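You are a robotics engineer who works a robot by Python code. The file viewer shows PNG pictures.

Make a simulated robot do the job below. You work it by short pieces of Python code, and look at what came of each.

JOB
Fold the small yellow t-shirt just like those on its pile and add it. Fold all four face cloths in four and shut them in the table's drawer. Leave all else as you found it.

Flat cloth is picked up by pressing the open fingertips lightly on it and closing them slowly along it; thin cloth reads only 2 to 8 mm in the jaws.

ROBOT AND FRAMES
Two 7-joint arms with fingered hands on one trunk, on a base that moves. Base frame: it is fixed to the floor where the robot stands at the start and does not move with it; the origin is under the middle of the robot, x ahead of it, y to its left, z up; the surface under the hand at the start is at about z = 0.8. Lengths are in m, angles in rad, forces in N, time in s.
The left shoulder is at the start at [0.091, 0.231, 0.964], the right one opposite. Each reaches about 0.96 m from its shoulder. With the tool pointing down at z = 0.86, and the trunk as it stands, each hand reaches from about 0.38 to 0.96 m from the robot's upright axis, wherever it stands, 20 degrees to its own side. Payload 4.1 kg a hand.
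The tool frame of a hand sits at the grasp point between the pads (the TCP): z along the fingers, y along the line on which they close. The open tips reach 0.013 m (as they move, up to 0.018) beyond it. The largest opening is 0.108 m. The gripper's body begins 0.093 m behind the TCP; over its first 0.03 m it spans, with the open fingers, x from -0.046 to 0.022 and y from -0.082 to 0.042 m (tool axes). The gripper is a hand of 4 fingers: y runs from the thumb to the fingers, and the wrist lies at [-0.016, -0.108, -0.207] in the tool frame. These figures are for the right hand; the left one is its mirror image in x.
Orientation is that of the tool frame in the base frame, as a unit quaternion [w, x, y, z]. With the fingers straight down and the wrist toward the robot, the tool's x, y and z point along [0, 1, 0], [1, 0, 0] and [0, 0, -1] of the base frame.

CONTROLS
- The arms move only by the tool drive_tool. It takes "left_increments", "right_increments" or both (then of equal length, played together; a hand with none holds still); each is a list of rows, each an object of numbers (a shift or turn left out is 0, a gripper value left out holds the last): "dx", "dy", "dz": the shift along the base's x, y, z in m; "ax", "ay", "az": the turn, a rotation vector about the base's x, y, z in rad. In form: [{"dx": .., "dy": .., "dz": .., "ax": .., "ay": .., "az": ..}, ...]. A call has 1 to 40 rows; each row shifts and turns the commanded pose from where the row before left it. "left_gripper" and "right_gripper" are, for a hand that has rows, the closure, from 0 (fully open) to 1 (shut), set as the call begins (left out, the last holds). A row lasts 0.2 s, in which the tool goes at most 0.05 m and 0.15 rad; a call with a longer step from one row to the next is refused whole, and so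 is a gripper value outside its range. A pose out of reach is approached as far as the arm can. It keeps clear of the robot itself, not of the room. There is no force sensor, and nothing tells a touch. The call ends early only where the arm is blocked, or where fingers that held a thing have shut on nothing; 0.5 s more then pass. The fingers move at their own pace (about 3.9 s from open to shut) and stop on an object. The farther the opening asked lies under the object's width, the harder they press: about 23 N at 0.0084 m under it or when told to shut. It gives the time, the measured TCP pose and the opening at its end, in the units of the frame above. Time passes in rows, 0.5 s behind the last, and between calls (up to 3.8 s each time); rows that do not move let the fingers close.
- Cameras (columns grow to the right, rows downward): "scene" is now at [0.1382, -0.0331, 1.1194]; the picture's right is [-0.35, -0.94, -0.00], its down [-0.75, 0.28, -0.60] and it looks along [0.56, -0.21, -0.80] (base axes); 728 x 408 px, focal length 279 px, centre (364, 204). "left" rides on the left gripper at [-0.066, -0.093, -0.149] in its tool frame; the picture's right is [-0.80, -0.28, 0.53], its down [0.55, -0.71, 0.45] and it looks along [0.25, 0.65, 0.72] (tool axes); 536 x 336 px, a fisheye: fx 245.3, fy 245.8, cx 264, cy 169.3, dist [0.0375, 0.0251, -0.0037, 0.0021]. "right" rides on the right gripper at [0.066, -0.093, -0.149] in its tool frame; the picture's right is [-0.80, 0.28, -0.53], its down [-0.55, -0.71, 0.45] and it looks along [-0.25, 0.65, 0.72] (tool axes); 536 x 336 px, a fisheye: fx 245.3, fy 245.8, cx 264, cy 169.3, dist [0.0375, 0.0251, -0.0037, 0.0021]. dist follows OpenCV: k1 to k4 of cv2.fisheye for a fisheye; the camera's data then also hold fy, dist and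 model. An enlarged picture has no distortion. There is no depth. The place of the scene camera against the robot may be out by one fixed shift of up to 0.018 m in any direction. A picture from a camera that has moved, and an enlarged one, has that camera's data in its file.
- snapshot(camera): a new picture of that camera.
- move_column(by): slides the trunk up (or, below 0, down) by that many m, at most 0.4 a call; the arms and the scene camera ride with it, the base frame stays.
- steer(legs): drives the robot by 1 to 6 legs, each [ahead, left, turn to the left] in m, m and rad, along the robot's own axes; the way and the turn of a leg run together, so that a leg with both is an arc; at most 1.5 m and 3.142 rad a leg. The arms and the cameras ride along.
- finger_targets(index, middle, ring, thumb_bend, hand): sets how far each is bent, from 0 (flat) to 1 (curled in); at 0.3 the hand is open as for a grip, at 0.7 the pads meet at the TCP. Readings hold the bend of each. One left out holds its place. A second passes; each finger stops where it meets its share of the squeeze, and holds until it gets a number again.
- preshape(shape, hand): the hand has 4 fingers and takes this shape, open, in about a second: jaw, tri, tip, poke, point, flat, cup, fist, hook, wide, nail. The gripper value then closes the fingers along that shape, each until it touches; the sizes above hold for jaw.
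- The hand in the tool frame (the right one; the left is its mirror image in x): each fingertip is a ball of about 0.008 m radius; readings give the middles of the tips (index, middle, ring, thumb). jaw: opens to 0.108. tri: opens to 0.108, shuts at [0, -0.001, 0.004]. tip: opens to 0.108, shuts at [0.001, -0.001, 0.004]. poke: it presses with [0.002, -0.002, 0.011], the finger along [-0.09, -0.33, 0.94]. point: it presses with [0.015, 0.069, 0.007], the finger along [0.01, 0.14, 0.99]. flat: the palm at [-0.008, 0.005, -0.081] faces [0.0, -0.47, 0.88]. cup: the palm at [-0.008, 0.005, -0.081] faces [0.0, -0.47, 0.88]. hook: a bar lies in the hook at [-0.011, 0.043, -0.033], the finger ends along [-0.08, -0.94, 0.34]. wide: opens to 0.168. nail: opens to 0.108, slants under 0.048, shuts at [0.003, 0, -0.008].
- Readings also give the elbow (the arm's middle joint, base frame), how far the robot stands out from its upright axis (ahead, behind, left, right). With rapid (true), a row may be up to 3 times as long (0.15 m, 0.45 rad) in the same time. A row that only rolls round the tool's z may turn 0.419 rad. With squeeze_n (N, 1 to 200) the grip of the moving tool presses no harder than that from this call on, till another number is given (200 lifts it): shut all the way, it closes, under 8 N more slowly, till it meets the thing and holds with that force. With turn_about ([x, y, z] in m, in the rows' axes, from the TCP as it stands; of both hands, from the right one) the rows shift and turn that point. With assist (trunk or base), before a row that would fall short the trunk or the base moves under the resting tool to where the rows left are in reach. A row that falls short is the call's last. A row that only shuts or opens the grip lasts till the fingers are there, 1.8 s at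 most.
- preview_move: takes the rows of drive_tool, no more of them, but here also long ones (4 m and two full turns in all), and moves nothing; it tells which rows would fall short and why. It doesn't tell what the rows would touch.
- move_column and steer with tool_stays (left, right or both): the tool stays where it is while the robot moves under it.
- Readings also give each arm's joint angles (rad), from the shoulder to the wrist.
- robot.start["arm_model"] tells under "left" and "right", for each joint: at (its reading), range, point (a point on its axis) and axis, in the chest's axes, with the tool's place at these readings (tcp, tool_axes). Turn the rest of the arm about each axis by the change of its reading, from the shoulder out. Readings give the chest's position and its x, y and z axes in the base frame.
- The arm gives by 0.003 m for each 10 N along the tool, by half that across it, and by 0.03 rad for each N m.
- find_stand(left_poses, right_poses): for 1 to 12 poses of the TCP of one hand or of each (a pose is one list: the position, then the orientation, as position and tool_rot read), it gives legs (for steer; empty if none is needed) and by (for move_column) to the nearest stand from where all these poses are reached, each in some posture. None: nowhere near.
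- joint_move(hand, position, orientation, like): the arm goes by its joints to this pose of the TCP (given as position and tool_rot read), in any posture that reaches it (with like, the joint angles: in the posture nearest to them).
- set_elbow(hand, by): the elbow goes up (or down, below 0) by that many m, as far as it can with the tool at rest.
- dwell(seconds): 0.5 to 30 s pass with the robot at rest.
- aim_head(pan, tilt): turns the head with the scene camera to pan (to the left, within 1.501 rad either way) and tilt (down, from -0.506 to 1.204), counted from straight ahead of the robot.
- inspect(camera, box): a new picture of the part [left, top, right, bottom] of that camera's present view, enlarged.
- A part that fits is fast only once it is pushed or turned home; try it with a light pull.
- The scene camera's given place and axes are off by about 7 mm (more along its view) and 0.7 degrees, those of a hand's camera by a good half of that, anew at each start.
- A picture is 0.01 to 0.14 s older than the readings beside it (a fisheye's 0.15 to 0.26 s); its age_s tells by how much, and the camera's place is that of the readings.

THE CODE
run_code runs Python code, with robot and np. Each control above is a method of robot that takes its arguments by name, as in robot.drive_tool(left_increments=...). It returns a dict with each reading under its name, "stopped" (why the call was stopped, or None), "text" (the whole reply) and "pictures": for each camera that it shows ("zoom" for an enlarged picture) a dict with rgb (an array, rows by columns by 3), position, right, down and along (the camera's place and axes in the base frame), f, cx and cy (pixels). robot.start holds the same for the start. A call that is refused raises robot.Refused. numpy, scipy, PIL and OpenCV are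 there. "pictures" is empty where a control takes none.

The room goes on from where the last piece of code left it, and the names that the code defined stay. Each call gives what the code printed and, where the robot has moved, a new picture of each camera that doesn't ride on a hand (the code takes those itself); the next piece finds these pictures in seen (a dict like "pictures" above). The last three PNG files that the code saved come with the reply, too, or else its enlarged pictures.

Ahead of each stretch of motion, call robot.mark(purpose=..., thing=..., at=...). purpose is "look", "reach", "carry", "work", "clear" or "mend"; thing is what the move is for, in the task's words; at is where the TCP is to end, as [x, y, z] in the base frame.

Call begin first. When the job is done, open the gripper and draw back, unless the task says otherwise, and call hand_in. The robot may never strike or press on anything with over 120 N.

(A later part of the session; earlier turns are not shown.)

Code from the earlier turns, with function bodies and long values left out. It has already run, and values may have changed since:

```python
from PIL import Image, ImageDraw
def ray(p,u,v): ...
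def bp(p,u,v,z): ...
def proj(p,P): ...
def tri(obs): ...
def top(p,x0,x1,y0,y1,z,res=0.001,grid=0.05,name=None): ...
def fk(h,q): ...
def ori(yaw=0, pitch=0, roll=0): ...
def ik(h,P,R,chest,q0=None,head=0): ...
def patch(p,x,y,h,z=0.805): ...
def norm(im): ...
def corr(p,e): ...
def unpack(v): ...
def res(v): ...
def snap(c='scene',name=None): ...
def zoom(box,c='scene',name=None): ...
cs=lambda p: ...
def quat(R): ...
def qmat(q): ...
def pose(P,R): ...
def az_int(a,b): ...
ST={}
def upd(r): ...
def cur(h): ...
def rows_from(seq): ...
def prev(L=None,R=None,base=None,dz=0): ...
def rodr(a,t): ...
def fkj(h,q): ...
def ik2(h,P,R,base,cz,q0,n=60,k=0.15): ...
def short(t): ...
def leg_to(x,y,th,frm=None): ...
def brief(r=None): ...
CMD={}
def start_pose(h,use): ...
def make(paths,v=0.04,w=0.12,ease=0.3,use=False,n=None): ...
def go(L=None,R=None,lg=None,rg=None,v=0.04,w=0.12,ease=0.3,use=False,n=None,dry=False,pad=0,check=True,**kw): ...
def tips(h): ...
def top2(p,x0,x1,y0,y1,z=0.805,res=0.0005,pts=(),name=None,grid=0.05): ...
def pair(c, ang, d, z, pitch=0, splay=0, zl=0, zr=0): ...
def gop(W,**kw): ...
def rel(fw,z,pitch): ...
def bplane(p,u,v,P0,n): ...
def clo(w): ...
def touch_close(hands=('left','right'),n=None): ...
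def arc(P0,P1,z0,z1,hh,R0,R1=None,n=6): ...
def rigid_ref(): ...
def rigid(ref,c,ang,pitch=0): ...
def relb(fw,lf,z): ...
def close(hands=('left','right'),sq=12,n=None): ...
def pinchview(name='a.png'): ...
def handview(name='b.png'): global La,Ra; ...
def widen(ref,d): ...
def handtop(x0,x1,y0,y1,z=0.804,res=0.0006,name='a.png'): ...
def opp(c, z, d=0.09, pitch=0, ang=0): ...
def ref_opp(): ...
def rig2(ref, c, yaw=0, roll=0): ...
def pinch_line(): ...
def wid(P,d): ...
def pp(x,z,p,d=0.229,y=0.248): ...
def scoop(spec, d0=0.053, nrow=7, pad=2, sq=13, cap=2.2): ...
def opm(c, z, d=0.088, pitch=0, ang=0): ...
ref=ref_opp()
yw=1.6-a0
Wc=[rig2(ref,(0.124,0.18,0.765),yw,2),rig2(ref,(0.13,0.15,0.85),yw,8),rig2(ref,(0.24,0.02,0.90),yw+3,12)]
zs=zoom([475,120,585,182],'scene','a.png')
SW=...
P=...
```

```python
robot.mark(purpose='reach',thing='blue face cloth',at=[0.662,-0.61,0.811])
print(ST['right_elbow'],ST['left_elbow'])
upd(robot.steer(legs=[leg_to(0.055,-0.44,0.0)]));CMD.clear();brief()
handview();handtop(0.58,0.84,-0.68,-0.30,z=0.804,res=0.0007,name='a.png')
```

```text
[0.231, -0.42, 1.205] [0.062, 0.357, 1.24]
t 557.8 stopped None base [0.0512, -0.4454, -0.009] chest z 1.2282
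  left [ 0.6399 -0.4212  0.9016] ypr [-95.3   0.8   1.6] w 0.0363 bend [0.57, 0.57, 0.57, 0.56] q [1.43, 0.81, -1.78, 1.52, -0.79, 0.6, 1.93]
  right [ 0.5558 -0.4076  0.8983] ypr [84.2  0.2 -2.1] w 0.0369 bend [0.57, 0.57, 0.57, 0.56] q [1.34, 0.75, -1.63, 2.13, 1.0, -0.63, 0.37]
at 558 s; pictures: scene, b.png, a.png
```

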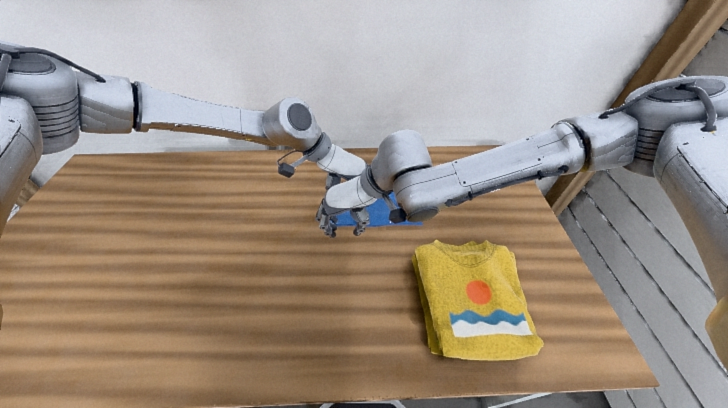

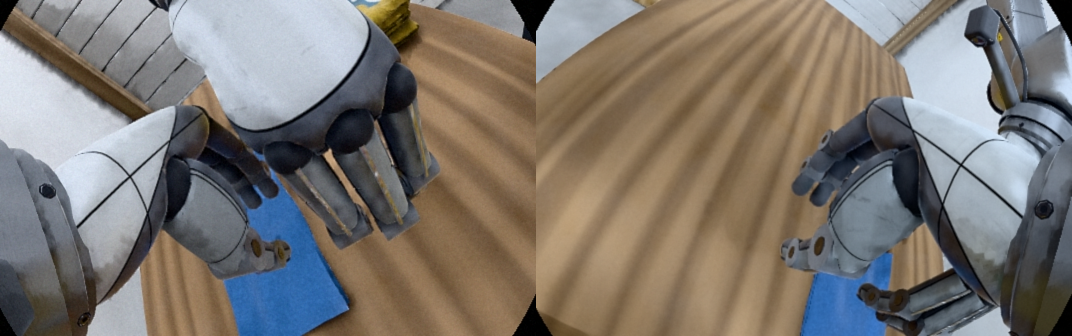

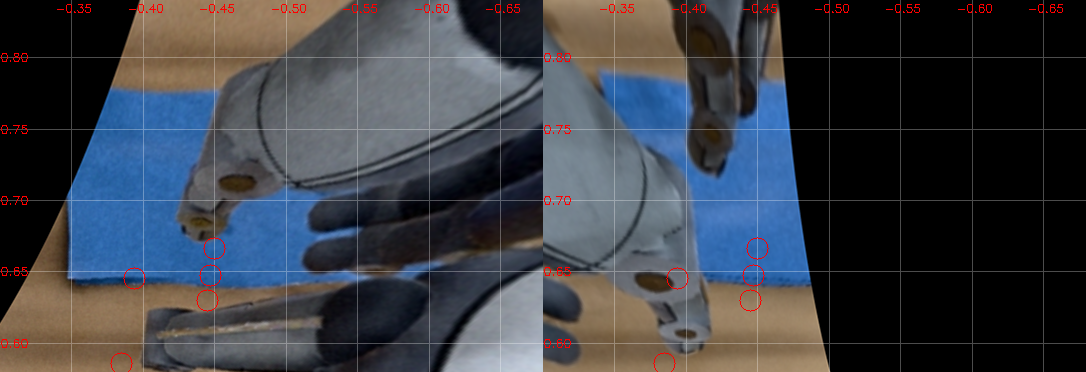

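```python
L=[((0.645,-0.425,0.90),ori(-93,0)),((0.655,-0.47,0.885),ori(-91,-1)),((0.661,-0.56,0.865),ori(-90,-2)),((0.662,-0.608,0.838),ori(-90,-2.4))]
R=[((0.565,-0.555,0.91),ori(87,0)),((0.70,-0.625,0.89),ori(89,2)),((0.755,-0.62,0.865),ori(90,3)),((0.754,-0.608,0.838),ori(90,3))]
go(L=L,R=R,v=0.035,dry=True)
go(L=L,R=R,v=0.035,lg=clo(0.035),rg=clo(0.035))
brief();handview();handtop(0.60,0.82,-0.70,-0.50,z=0.804,res=0.0005,name='a.png');zs=zoom([310,170,450,240],'scene','c.png')
```

```text
15 rows: every row is in reach
t 561.8 stopped None base [0.0512, -0.4454, -0.009] chest z 1.2283
  left [ 0.662  -0.6082  0.8374] ypr [-90.1  -2.3  -0. ] w 0.036 bend [0.57, 0.57, 0.57, 0.57] q [1.48, 0.28, -1.87, 1.05, -0.73, 0.55, 2.13]
  right [ 0.7549 -0.6088  0.8378] ypr [90.   3.   0.3] w 0.0363 bend [0.57, 0.57, 0.57, 0.56] q [1.23, 0.77, -1.4, 1.23, 2.19, -0.91, -1.2]
at 562 s; pictures: scene, b.png, a.png, c.png
```

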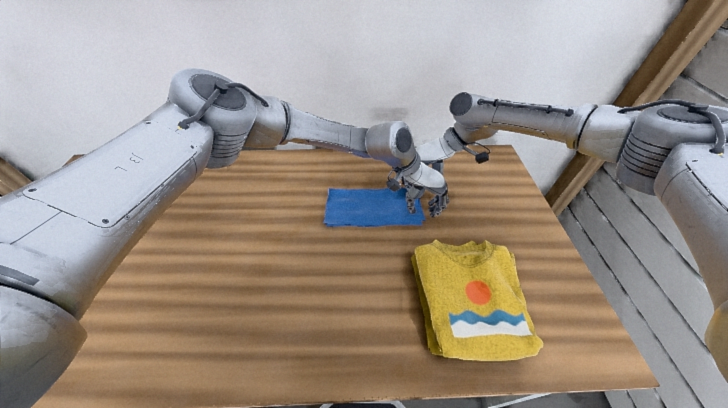

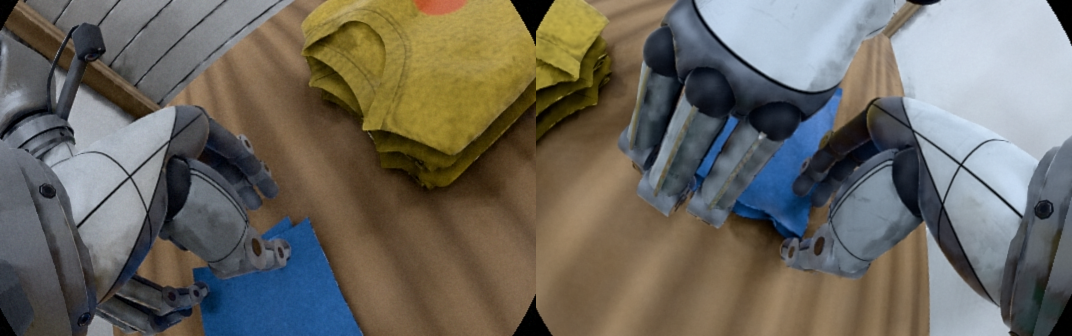

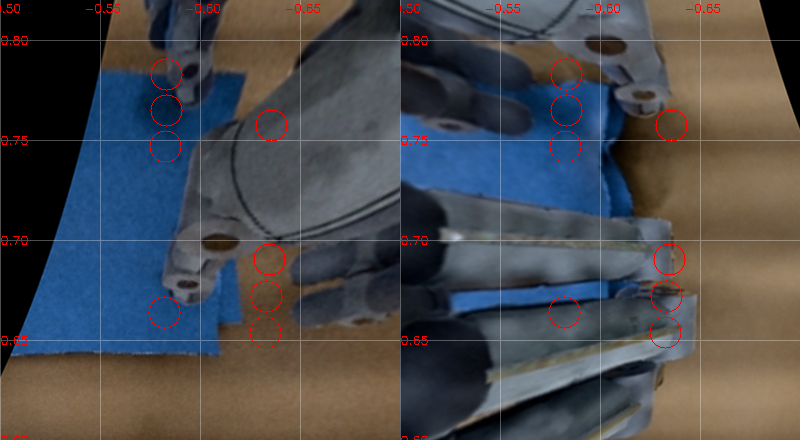

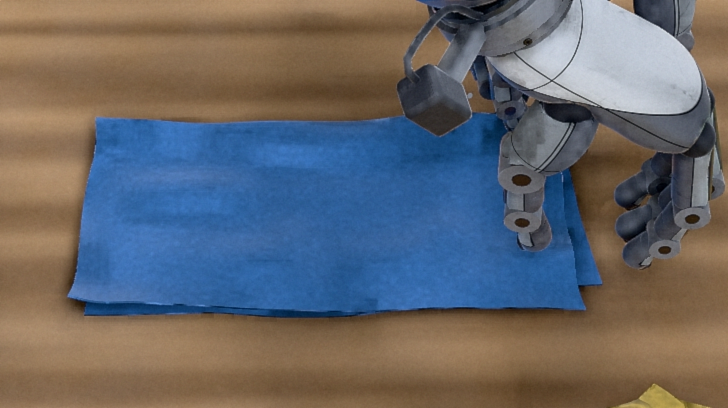

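```python
top2(zs,0.60,0.82,-0.66,-0.30,z=0.804,res=0.0005,name='a.png')
go(L=[((0.671,-0.607,0.826),ori(-90,-2.3)),((0.671,-0.607,0.8095),ori(-90,-2.3))],R=[((0.759,-0.606,0.826),ori(90,3)),((0.759,-0.606,0.8098),ori(90,3))],v=0.013)
print(tips('left').round(4),tips('right').round(4));brief();handview('c.png')
z1=zoom([150,170,350,330],'left');z2=zoom([130,140,330,290],'right');Image.fromarray(np.hstack([z1['rgb'],z2['rgb']])).save('b.png')
```

```text
[[ 0.6629 -0.6316  0.8077]
 [ 0.6811 -0.6306  0.8089]
 [ 0.6995 -0.6335  0.8108]
 [ 0.6727 -0.5809  0.8114]] [[ 0.7507 -0.5795  0.812 ]
 [ 0.7687 -0.5797  0.8113]
 [ 0.7866 -0.5795  0.8152]
 [ 0.7614 -0.6321  0.8098]]
t 562.9 stopped None base [0.0512, -0.4454, -0.009] chest z 1.2286
  left [ 0.6709 -0.607   0.8133] ypr [-89.9  -2.1   0. ] w 0.036 bend [0.58, 0.58, 0.57, 0.57] q [1.41, 0.24, -1.86, 0.95, -0.71, 0.57, 2.06]
  right [ 0.759  -0.6053  0.8141] ypr [90.   2.7 -0.3] w 0.0366 bend [0.57, 0.57, 0.57, 0.55] q [1.2, 0.72, -1.38, 1.16, 2.16, -0.91, -1.24]
at 563 s; pictures: scene, a.png, c.png, b.png
```

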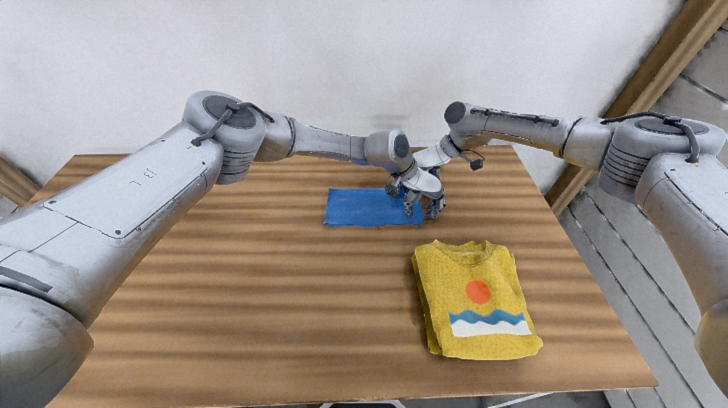

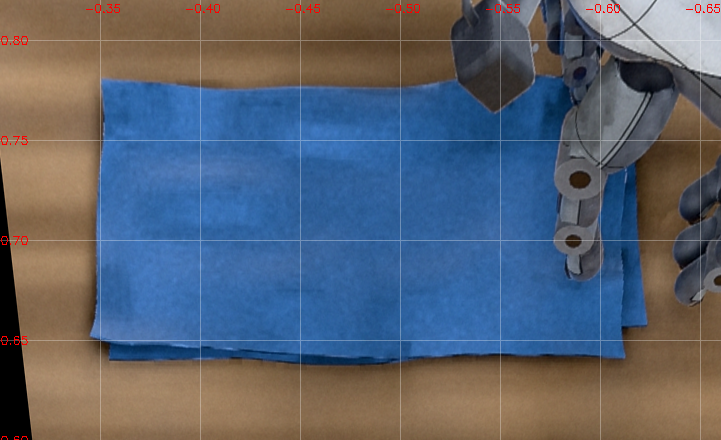

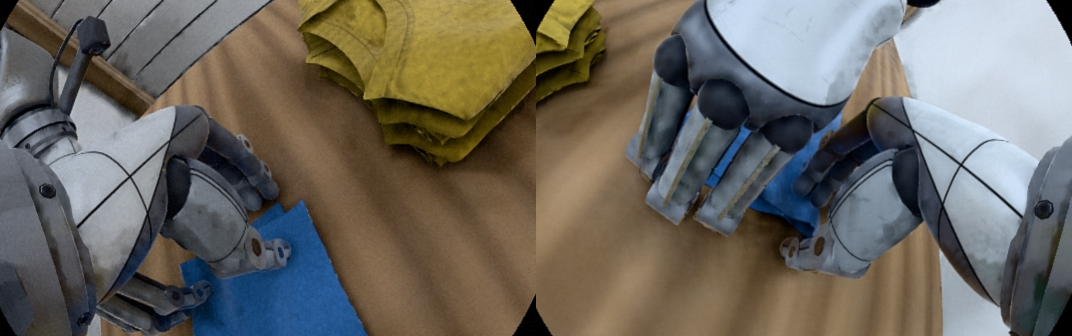

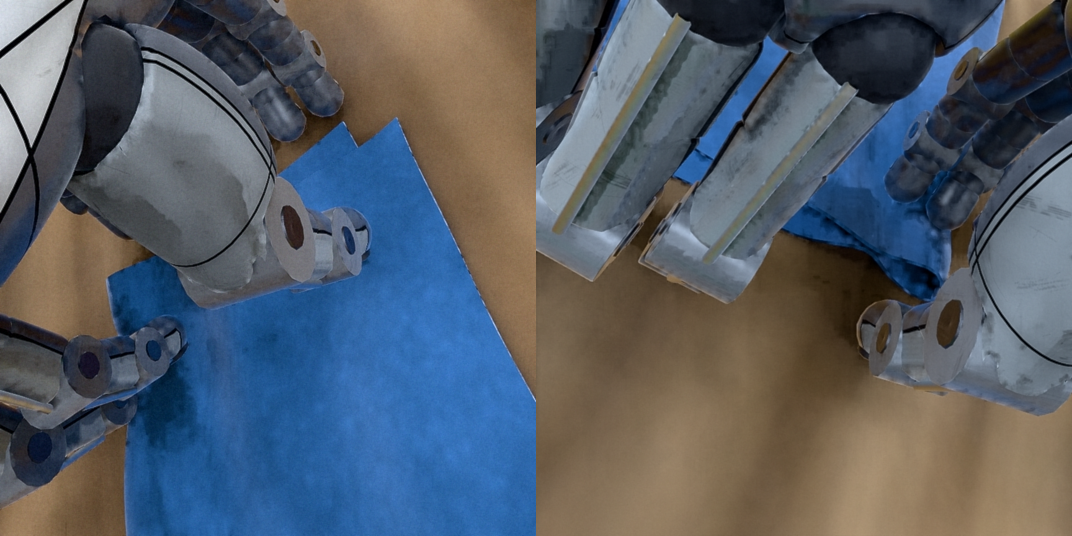

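```python
scoop({'left':((0.671,-0.607,0.809),-90,-2.4),'right':((0.759,-0.606,0.8094),90,2.7)},d0=0.052,sq=12)
print(tips('left').round(4),tips('right').round(4));brief();handview('c.png')
z1=zoom([160,170,340,310],'left');z2=zoom([160,160,320,280],'right');Image.fromarray(np.hstack([z1['rgb'],z2['rgb']])).save('b.png');zs=zoom([385,180,460,235],'scene','a.png')
```

```text
[[ 0.662  -0.6126  0.809 ]
 [ 0.6815 -0.6122  0.8088]
 [ 0.7    -0.6081  0.8141]
 [ 0.6716 -0.6005  0.8093]] [[ 0.7514 -0.6053  0.8117]
 [ 0.7701 -0.6029  0.8102]
 [ 0.788  -0.6057  0.8152]
 [ 0.7596 -0.6184  0.8106]]
t 565.3 stopped None base [0.0512, -0.4453, -0.009] chest z 1.2283
  left [ 0.6718 -0.6081  0.8143] ypr [-89.6  -5.    0.2] w 0.0 bend [0.68, 0.7, 0.72, 0.7] q [1.45, 0.22, -1.9, 0.92, -0.71, 0.6, 2.1]
  right [ 0.76   -0.6068  0.8156] ypr [89.9  5.5 -0.6] w 0.0 bend [0.71, 0.71, 0.71, 0.7] q [1.17, 0.72, -1.34, 1.14, 2.19, -0.93, -1.29]
at 566 s; pictures: scene, c.png, b.png, a.png
```

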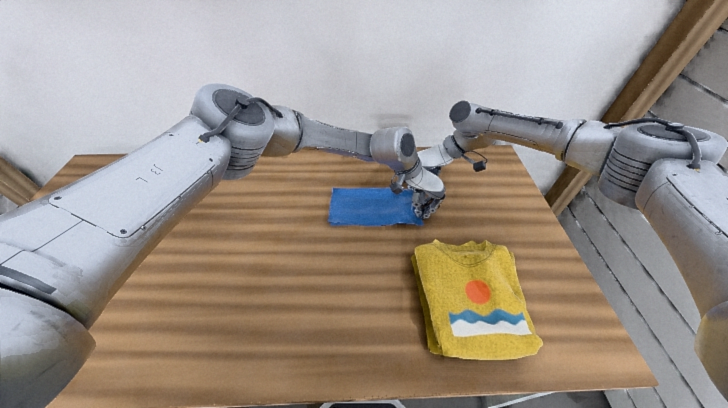

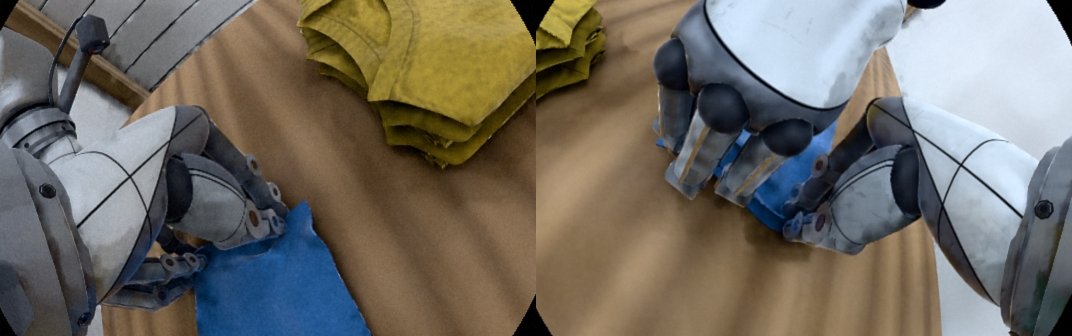

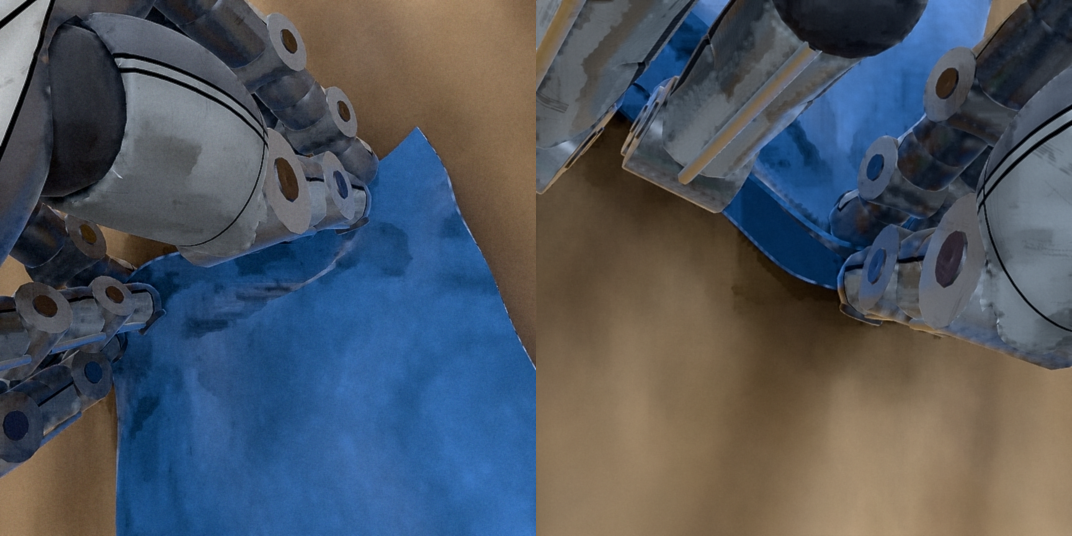

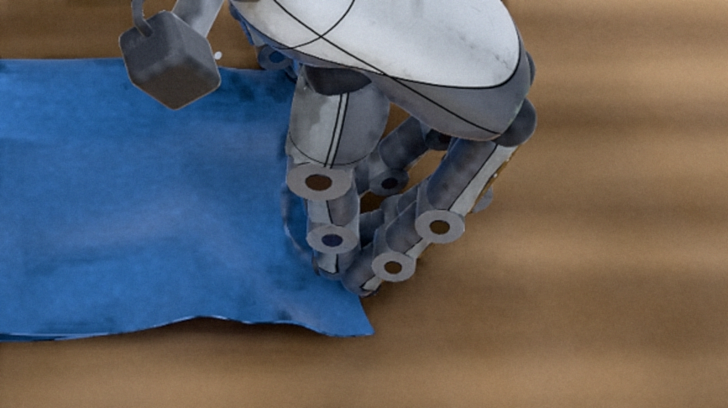

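```python
z1=zoom([250,185,330,255],'left');z2=zoom([110,110,240,220],'right');Image.fromarray(np.hstack([z1['rgb'],z2['rgb']])).save('b.png')
z3=zoom([165,225,245,295],'left');z4=zoom([215,190,295,255],'right');Image.fromarray(np.hstack([z3['rgb'],z4['rgb']])).save('c.png')
handtop(0.60,0.82,-0.70,-0.50,z=0.804,res=0.0004,name='a.png')
```

```text
at 566 s; pictures: b.png, c.png, a.png
```

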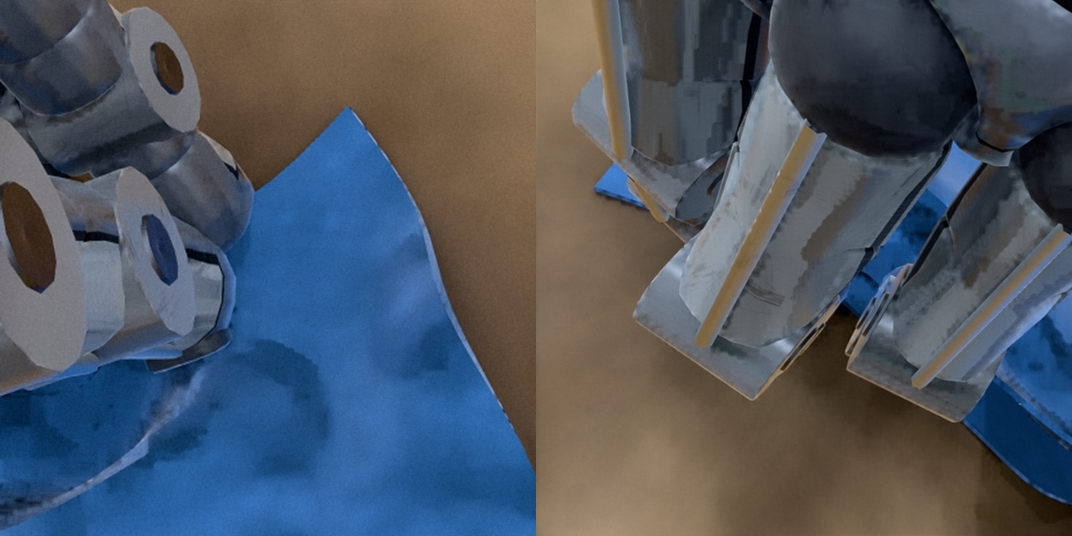

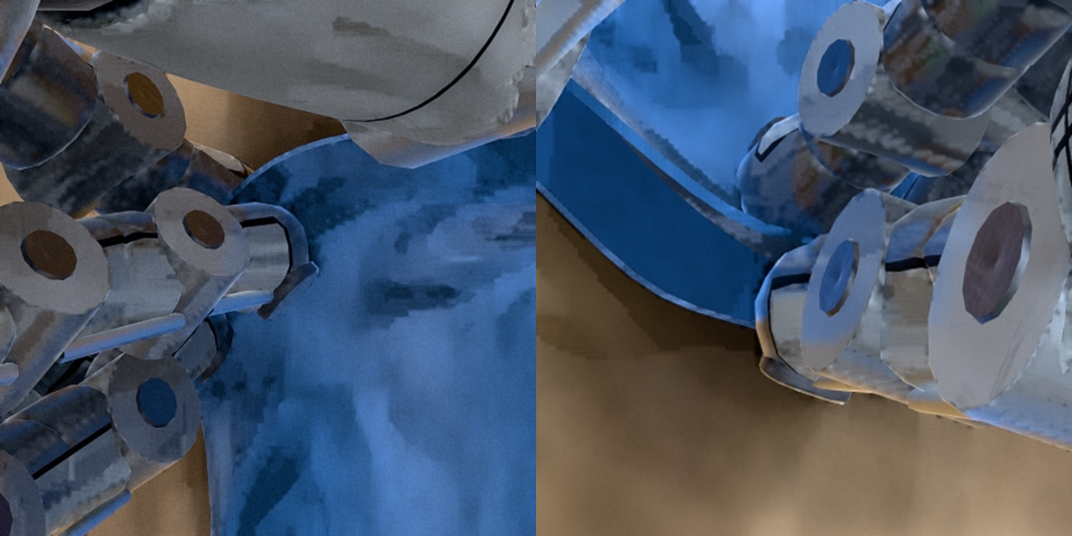

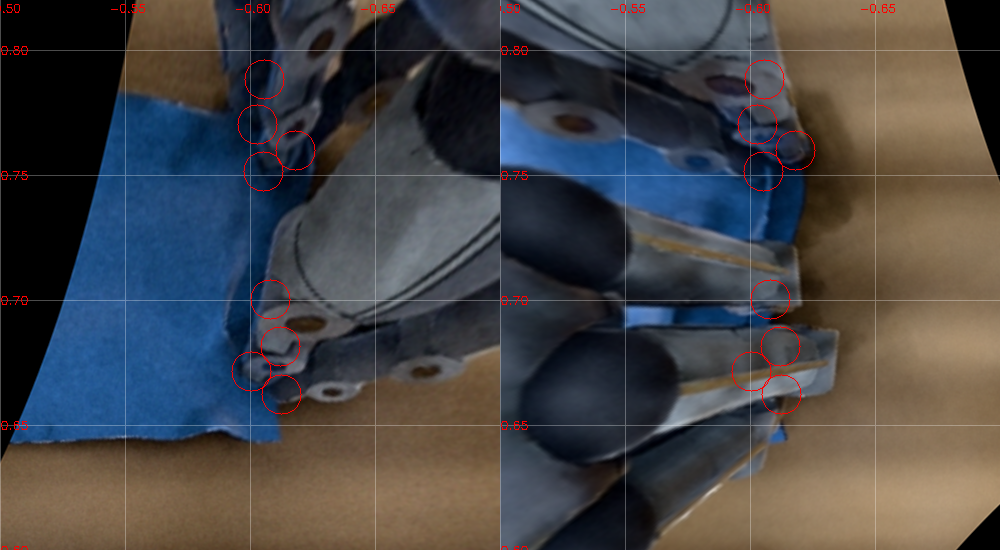

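```python
ref=ref_opp();c0=ref['c']
gop([rig2(ref,c0+[0,0.0,0.025],0,-2)],v=0.015)
brief();handview('c.png')
z1=zoom([160,170,340,310],'left');z2=zoom([130,140,320,280],'right');Image.fromarray(np.hstack([z1['rgb'],z2['rgb']])).save('b.png');zs=zoom([375,175,460,235],'scene','a.png')
```

```text
t 567.0 stopped None base [0.0512, -0.4454, -0.009] chest z 1.2283
  left [ 0.6711 -0.6064  0.8344] ypr [-89.7  -3.6   0. ] w 0.0 bend [0.7, 0.72, 0.72, 0.7] q [1.48, 0.26, -1.88, 1.0, -0.72, 0.58, 2.12]
  right [ 0.7589 -0.6055  0.8348] ypr [89.9  4.1 -0.3] w 0.0 bend [0.71, 0.71, 0.71, 0.7] q [1.22, 0.76, -1.38, 1.21, 2.19, -0.91, -1.23]
at 571 s; pictures: scene, c.png, b.png, a.png
```

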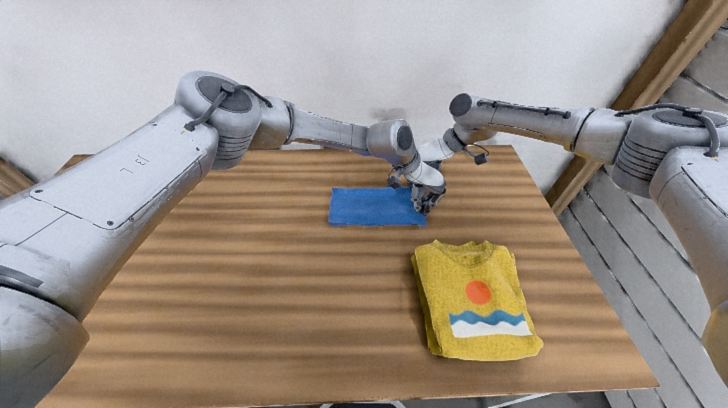

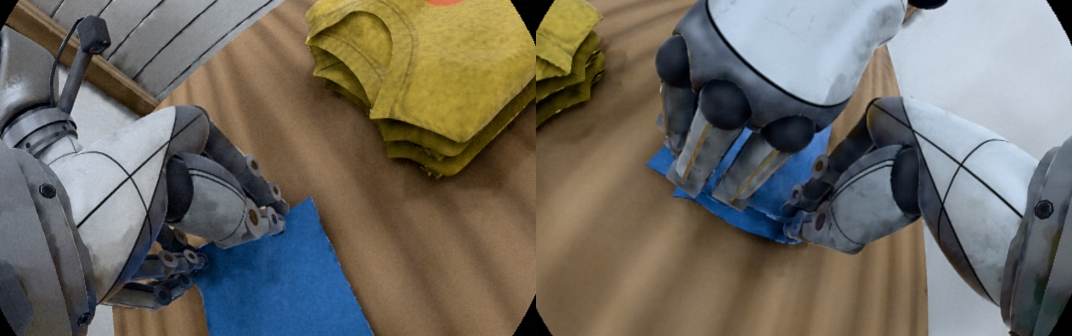

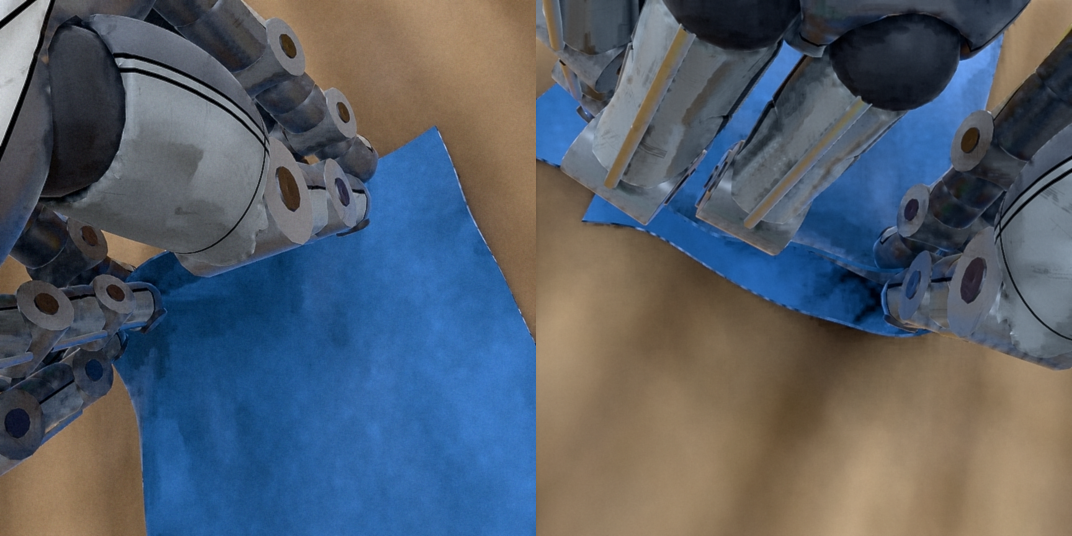

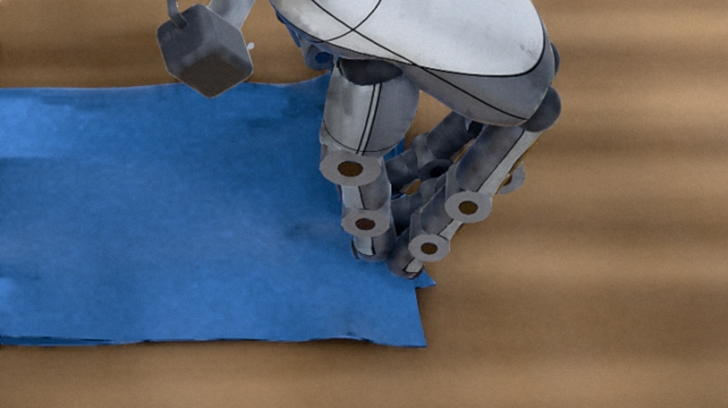

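```python
robot.mark(purpose='mend',thing='blue face cloth',at=[0.674,-0.61,0.808])
go(L=[((0.673,-0.611,0.832),ori(-90,-1.6))],lg=clo(0.037),n=6,ease=0)
brief();handview('c.png');handtop(0.60,0.82,-0.70,-0.50,z=0.804,res=0.0004,name='a.png')
```

```text
t 573.3 stopped None base [0.0512, -0.4454, -0.009] chest z 1.2284
  left [ 0.6729 -0.6115  0.832 ] ypr [-90.1  -1.5   0.1] w 0.0369 bend [0.57, 0.56, 0.56, 0.56] q [1.45, 0.26, -1.85, 0.98, -0.71, 0.58, 2.08]
  right [ 0.7586 -0.6054  0.8347] ypr [89.9  4.1 -0.3] w 0.0 bend [0.71, 0.71, 0.71, 0.7] q [1.22, 0.76, -1.38, 1.21, 2.19, -0.91, -1.23]
at 573 s; pictures: scene, c.png, a.png
```

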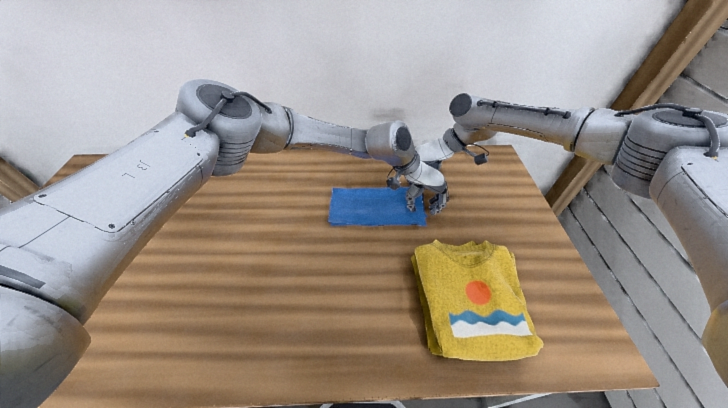

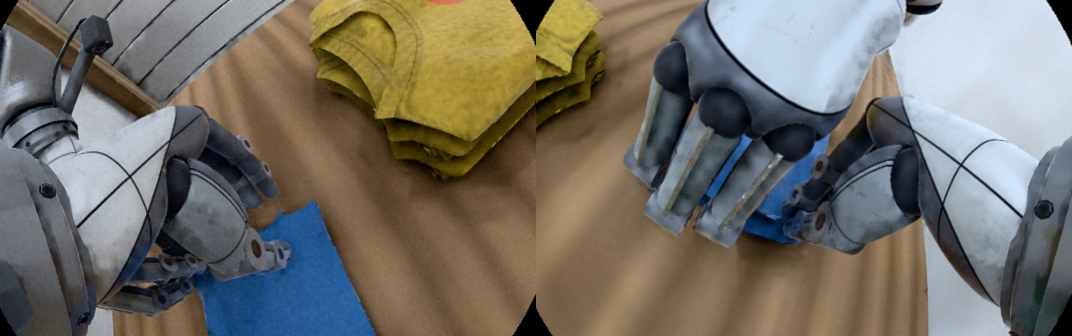

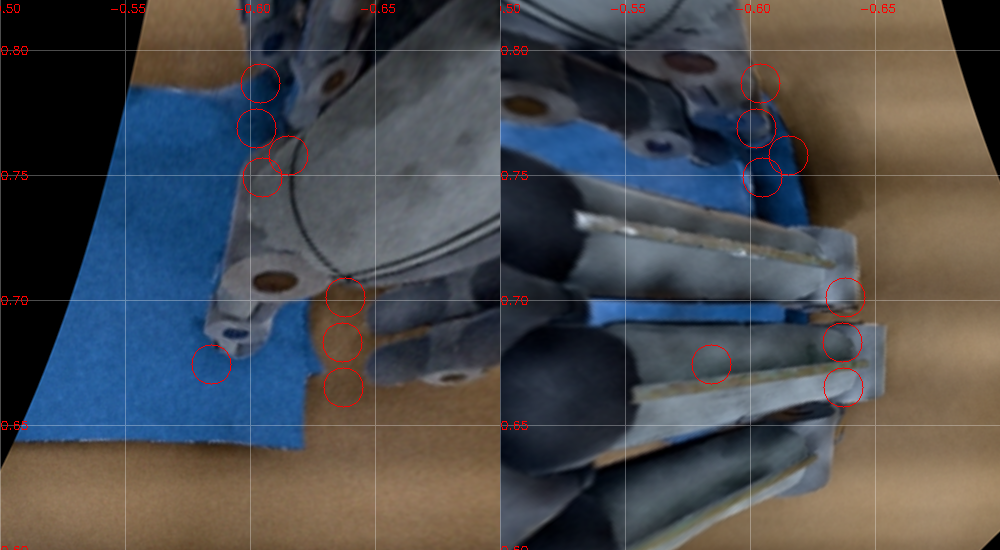

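```python
go(L=[((0.679,-0.612,0.825),ori(-90,-1.6)),((0.679,-0.612,0.8075),ori(-90,-1.6))],R=[((0.762,-0.607,0.835),ori(90,4)),((0.762,-0.608,0.833),ori(90,4))],v=0.012)
print(tips('left').round(4));brief();handview('c.png')
z1=zoom([220,160,340,280],'left');z2=zoom([130,140,320,280],'right');Image.fromarray(np.hstack([z1['rgb'],z2['rgb']])).save('b.png')
```

```text
[[ 0.6712 -0.6369  0.8084]
 [ 0.6904 -0.6375  0.8082]
 [ 0.7074 -0.639   0.8119]
 [ 0.6803 -0.5854  0.8108]]
t 574.4 stopped None base [0.0512, -0.4454, -0.009] chest z 1.2287
  left [ 0.6792 -0.6124  0.8129] ypr [-90.   -1.1   0.1] w 0.0378 bend [0.57, 0.57, 0.56, 0.56] q [1.4, 0.22, -1.84, 0.9, -0.69, 0.6, 2.01]
  right [ 0.7619 -0.6076  0.8331] ypr [89.9  4.1 -0.5] w 0.0 bend [0.71, 0.71, 0.71, 0.7] q [1.21, 0.75, -1.37, 1.18, 2.19, -0.93, -1.24]
at 574 s; pictures: scene, c.png, b.png
```

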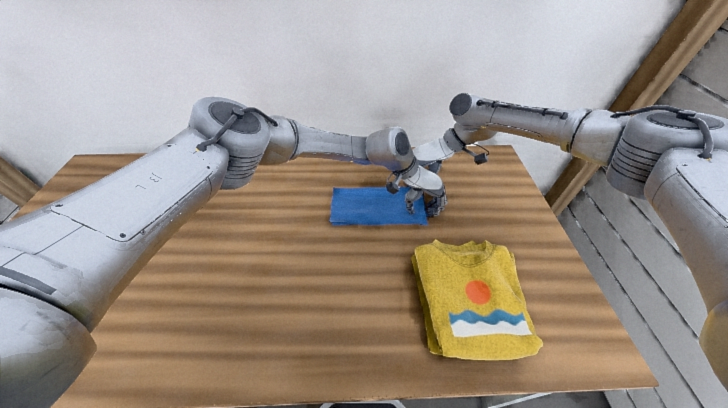

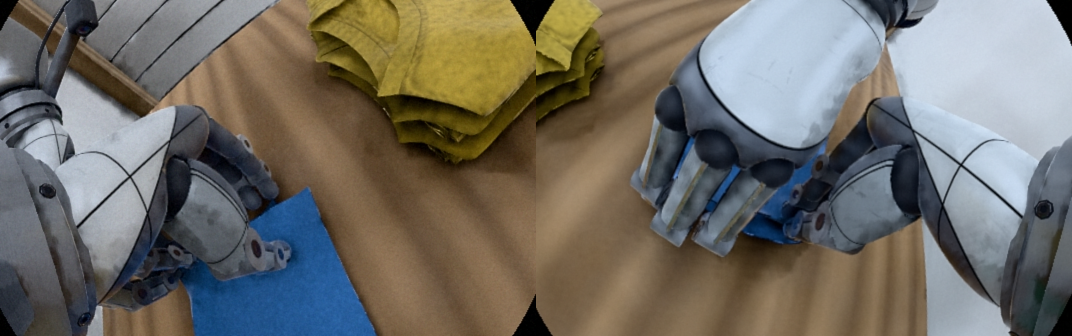

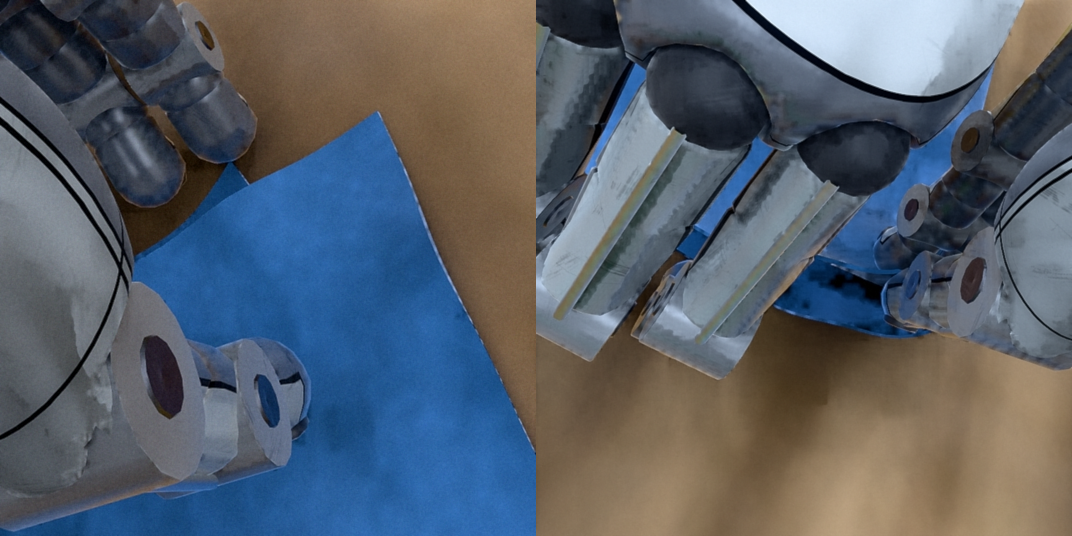

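```python
scoop({'left':((0.679,-0.612,0.8075),-90,-0.9)},d0=0.053,sq=14,cap=2.0)
print(tips('left').round(4));brief();handview('c.png')
z1=zoom([220,160,340,280],'left');z2=zoom([130,140,320,280],'right');Image.fromarray(np.hstack([z1['rgb'],z2['rgb']])).save('b.png');zs=zoom([385,180,460,235],'scene','a.png')
```

```text
[[ 0.6729 -0.6114  0.8096]
 [ 0.6901 -0.6127  0.8084]
 [ 0.7086 -0.6114  0.8125]
 [ 0.6805 -0.5961  0.8109]]
t 576.7 stopped None base [0.0512, -0.4453, -0.007] chest z 1.2284
  left [ 0.6801 -0.6114  0.8123] ypr [-90.3  -1.9   0.1] w 0.0015 bend [0.71, 0.71, 0.72, 0.63] q [1.4, 0.22, -1.85, 0.89, -0.69, 0.61, 2.02]
  right [ 0.7619 -0.6077  0.8334] ypr [89.9  4.1 -0.5] w 0.0 bend [0.71, 0.71, 0.71, 0.7] q [1.22, 0.75, -1.37, 1.18, 2.19, -0.93, -1.24]
at 577 s; pictures: scene, c.png, b.png, a.png
```

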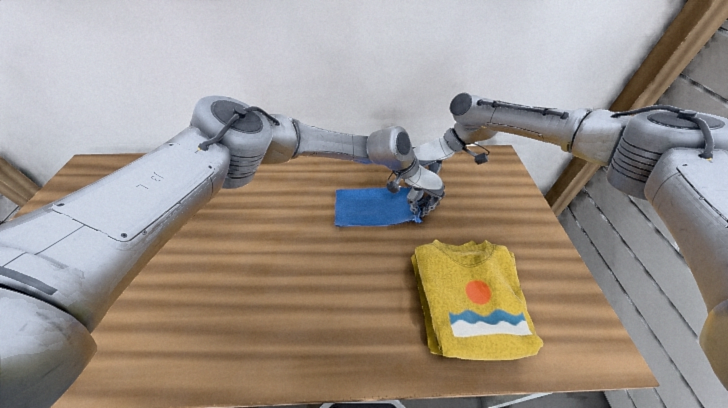

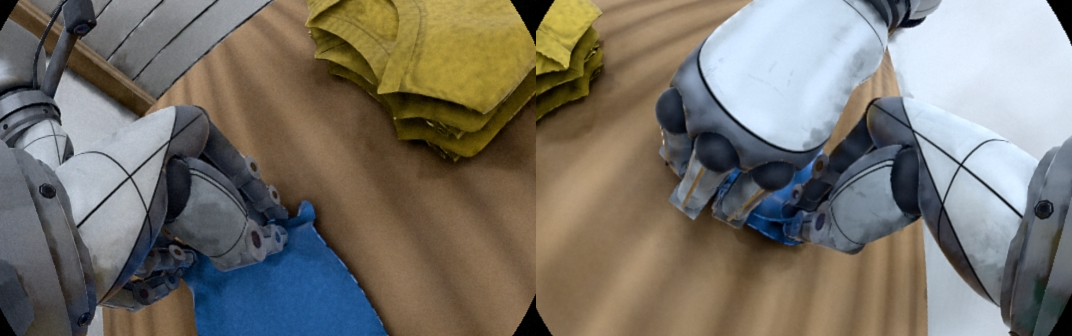

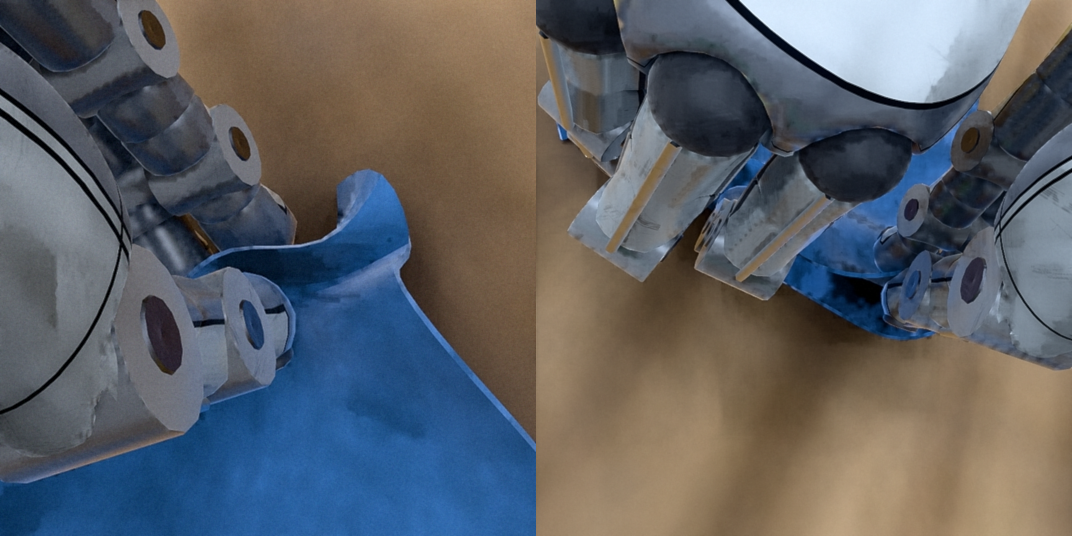

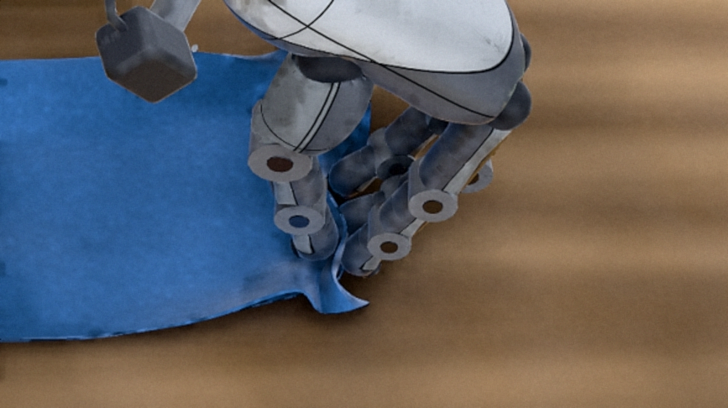

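```python
robot.mark(purpose='work',thing='blue face cloth',at=[0.68,-0.39,0.824])
go(L=[((0.68,-0.609,0.835),ori(-90,-1)),((0.679,-0.598,0.856),ori(-90,0))],R=[((0.762,-0.606,0.84),ori(90,2)),((0.762,-0.596,0.856),ori(90,0))],v=0.015)
brief();handview('c.png')
z1=zoom([200,160,360,300],'left');z2=zoom([100,130,320,300],'right');Image.fromarray(np.hstack([z1['rgb'],z2['rgb']])).save('b.png');zs=zoom([375,175,460,235],'scene','a.png')
```

```text
t 578.1 stopped None base [0.0512, -0.4454, -0.009] chest z 1.2284
  left [ 0.6783 -0.5988  0.8514] ypr [-89.7   0.1  -0.2] w 0.0 bend [0.71, 0.71, 0.71, 0.65] q [1.45, 0.32, -1.83, 1.04, -0.7, 0.58, 2.07]
  right [ 0.7617 -0.5965  0.856 ] ypr [90.3 -0.3  0.5] w 0.0 bend [0.71, 0.71, 0.71, 0.7] q [1.29, 0.75, -1.43, 1.24, 2.14, -0.93, -1.11]
at 578 s; pictures: scene, c.png, b.png, a.png
```

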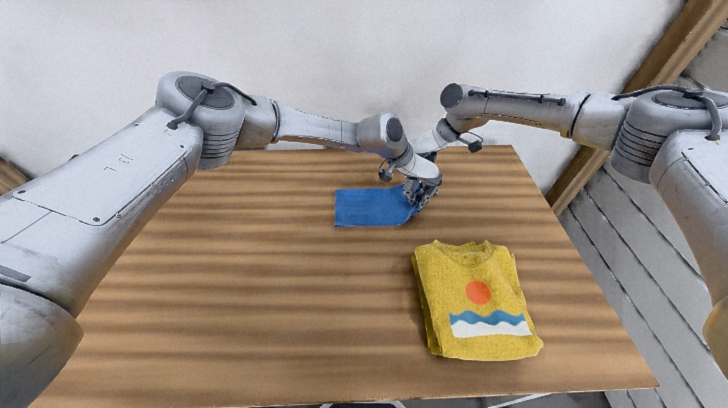

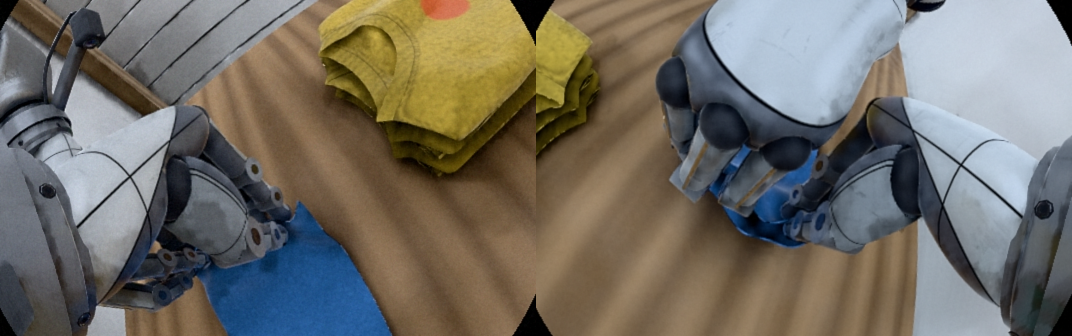

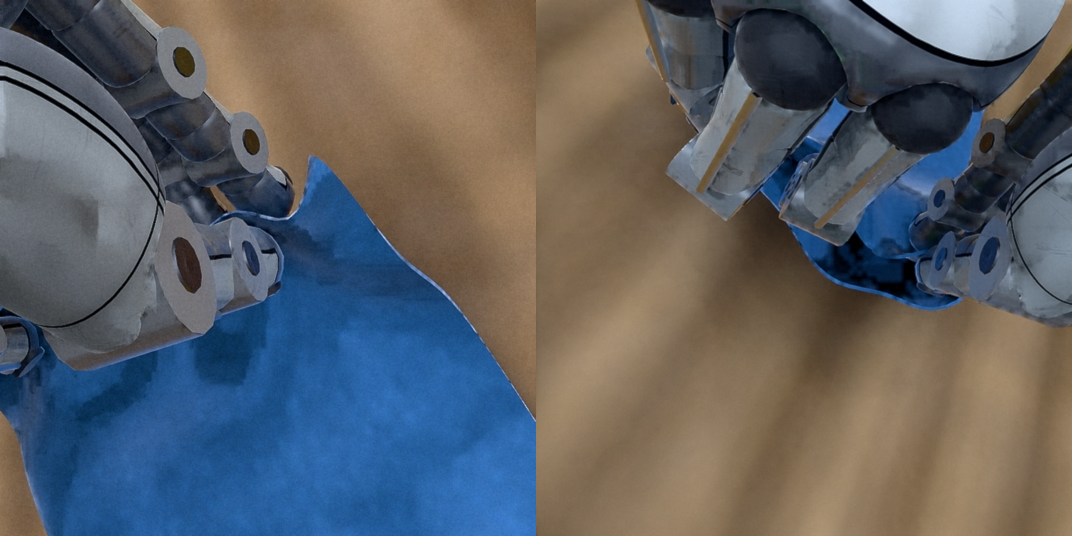

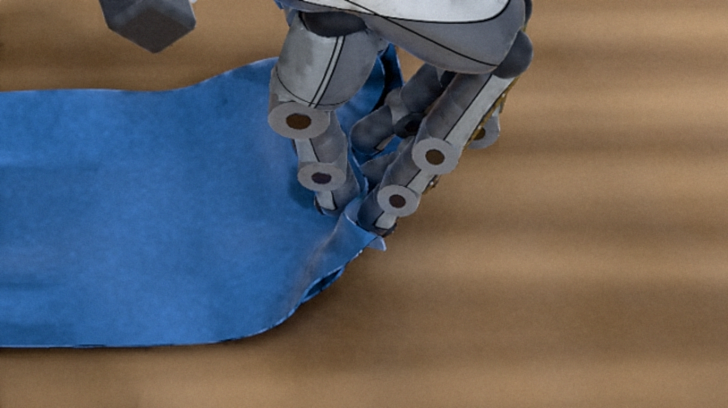

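```python
zs=zoom([320,170,430,235],'scene');top2(zs,0.60,0.82,-0.62,-0.32,z=0.804,res=0.0004,name='a.png');ref=ref_opp();print(ref['c'])
```

```text
[ 0.72    -0.59765  0.8537 ]
at 578 s; pictures: a.png
```

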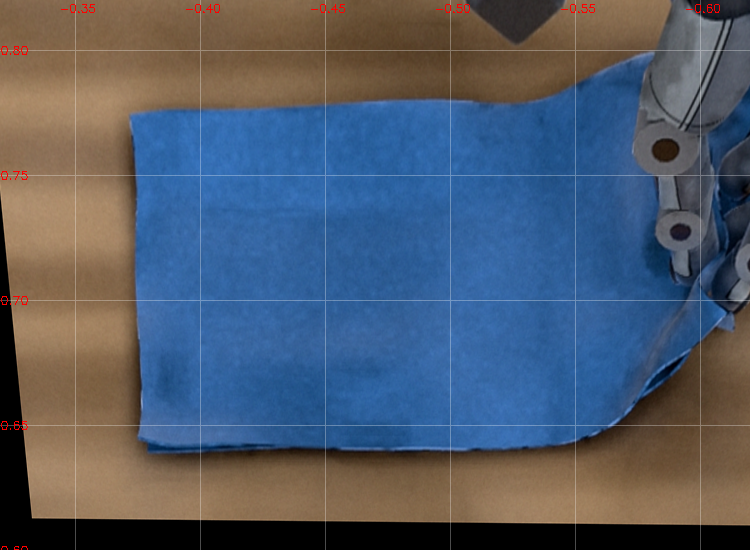

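```python
for k in 'LR': ref[k][0][2]=0
gop([rig2(ref,(0.719,-0.555,0.885),0,-3),rig2(ref,(0.717,-0.505,0.893),0,-6),rig2(ref,(0.716,-0.45,0.875),0.5,-10),rig2(ref,(0.715,-0.406,0.838),1,-14)],v=0.025)
brief();handview('b.png');zs=zoom([305,160,415,240],'scene','a.png');handtop(0.60,0.82,-0.56,-0.32,z=0.804,res=0.0005,name='c.png')
```

```text
t 581.7 stopped None base [0.0512, -0.4454, -0.009] chest z 1.2283
  left [ 0.673  -0.4067  0.8385] ypr [-88.9  14.2  -0.4] w 0.0 bend [0.71, 0.71, 0.72, 0.65] q [1.1, 0.78, -1.54, 1.33, -0.63, 0.62, 1.62]
  right [ 0.7568 -0.403   0.8373] ypr [ 91.3 -14.2   1.1] w 0.0 bend [0.7, 0.71, 0.71, 0.7] q [1.47, 0.28, -1.63, 1.02, 1.97, -0.91, -0.74]
at 582 s; pictures: scene, b.png, a.png, c.png
```

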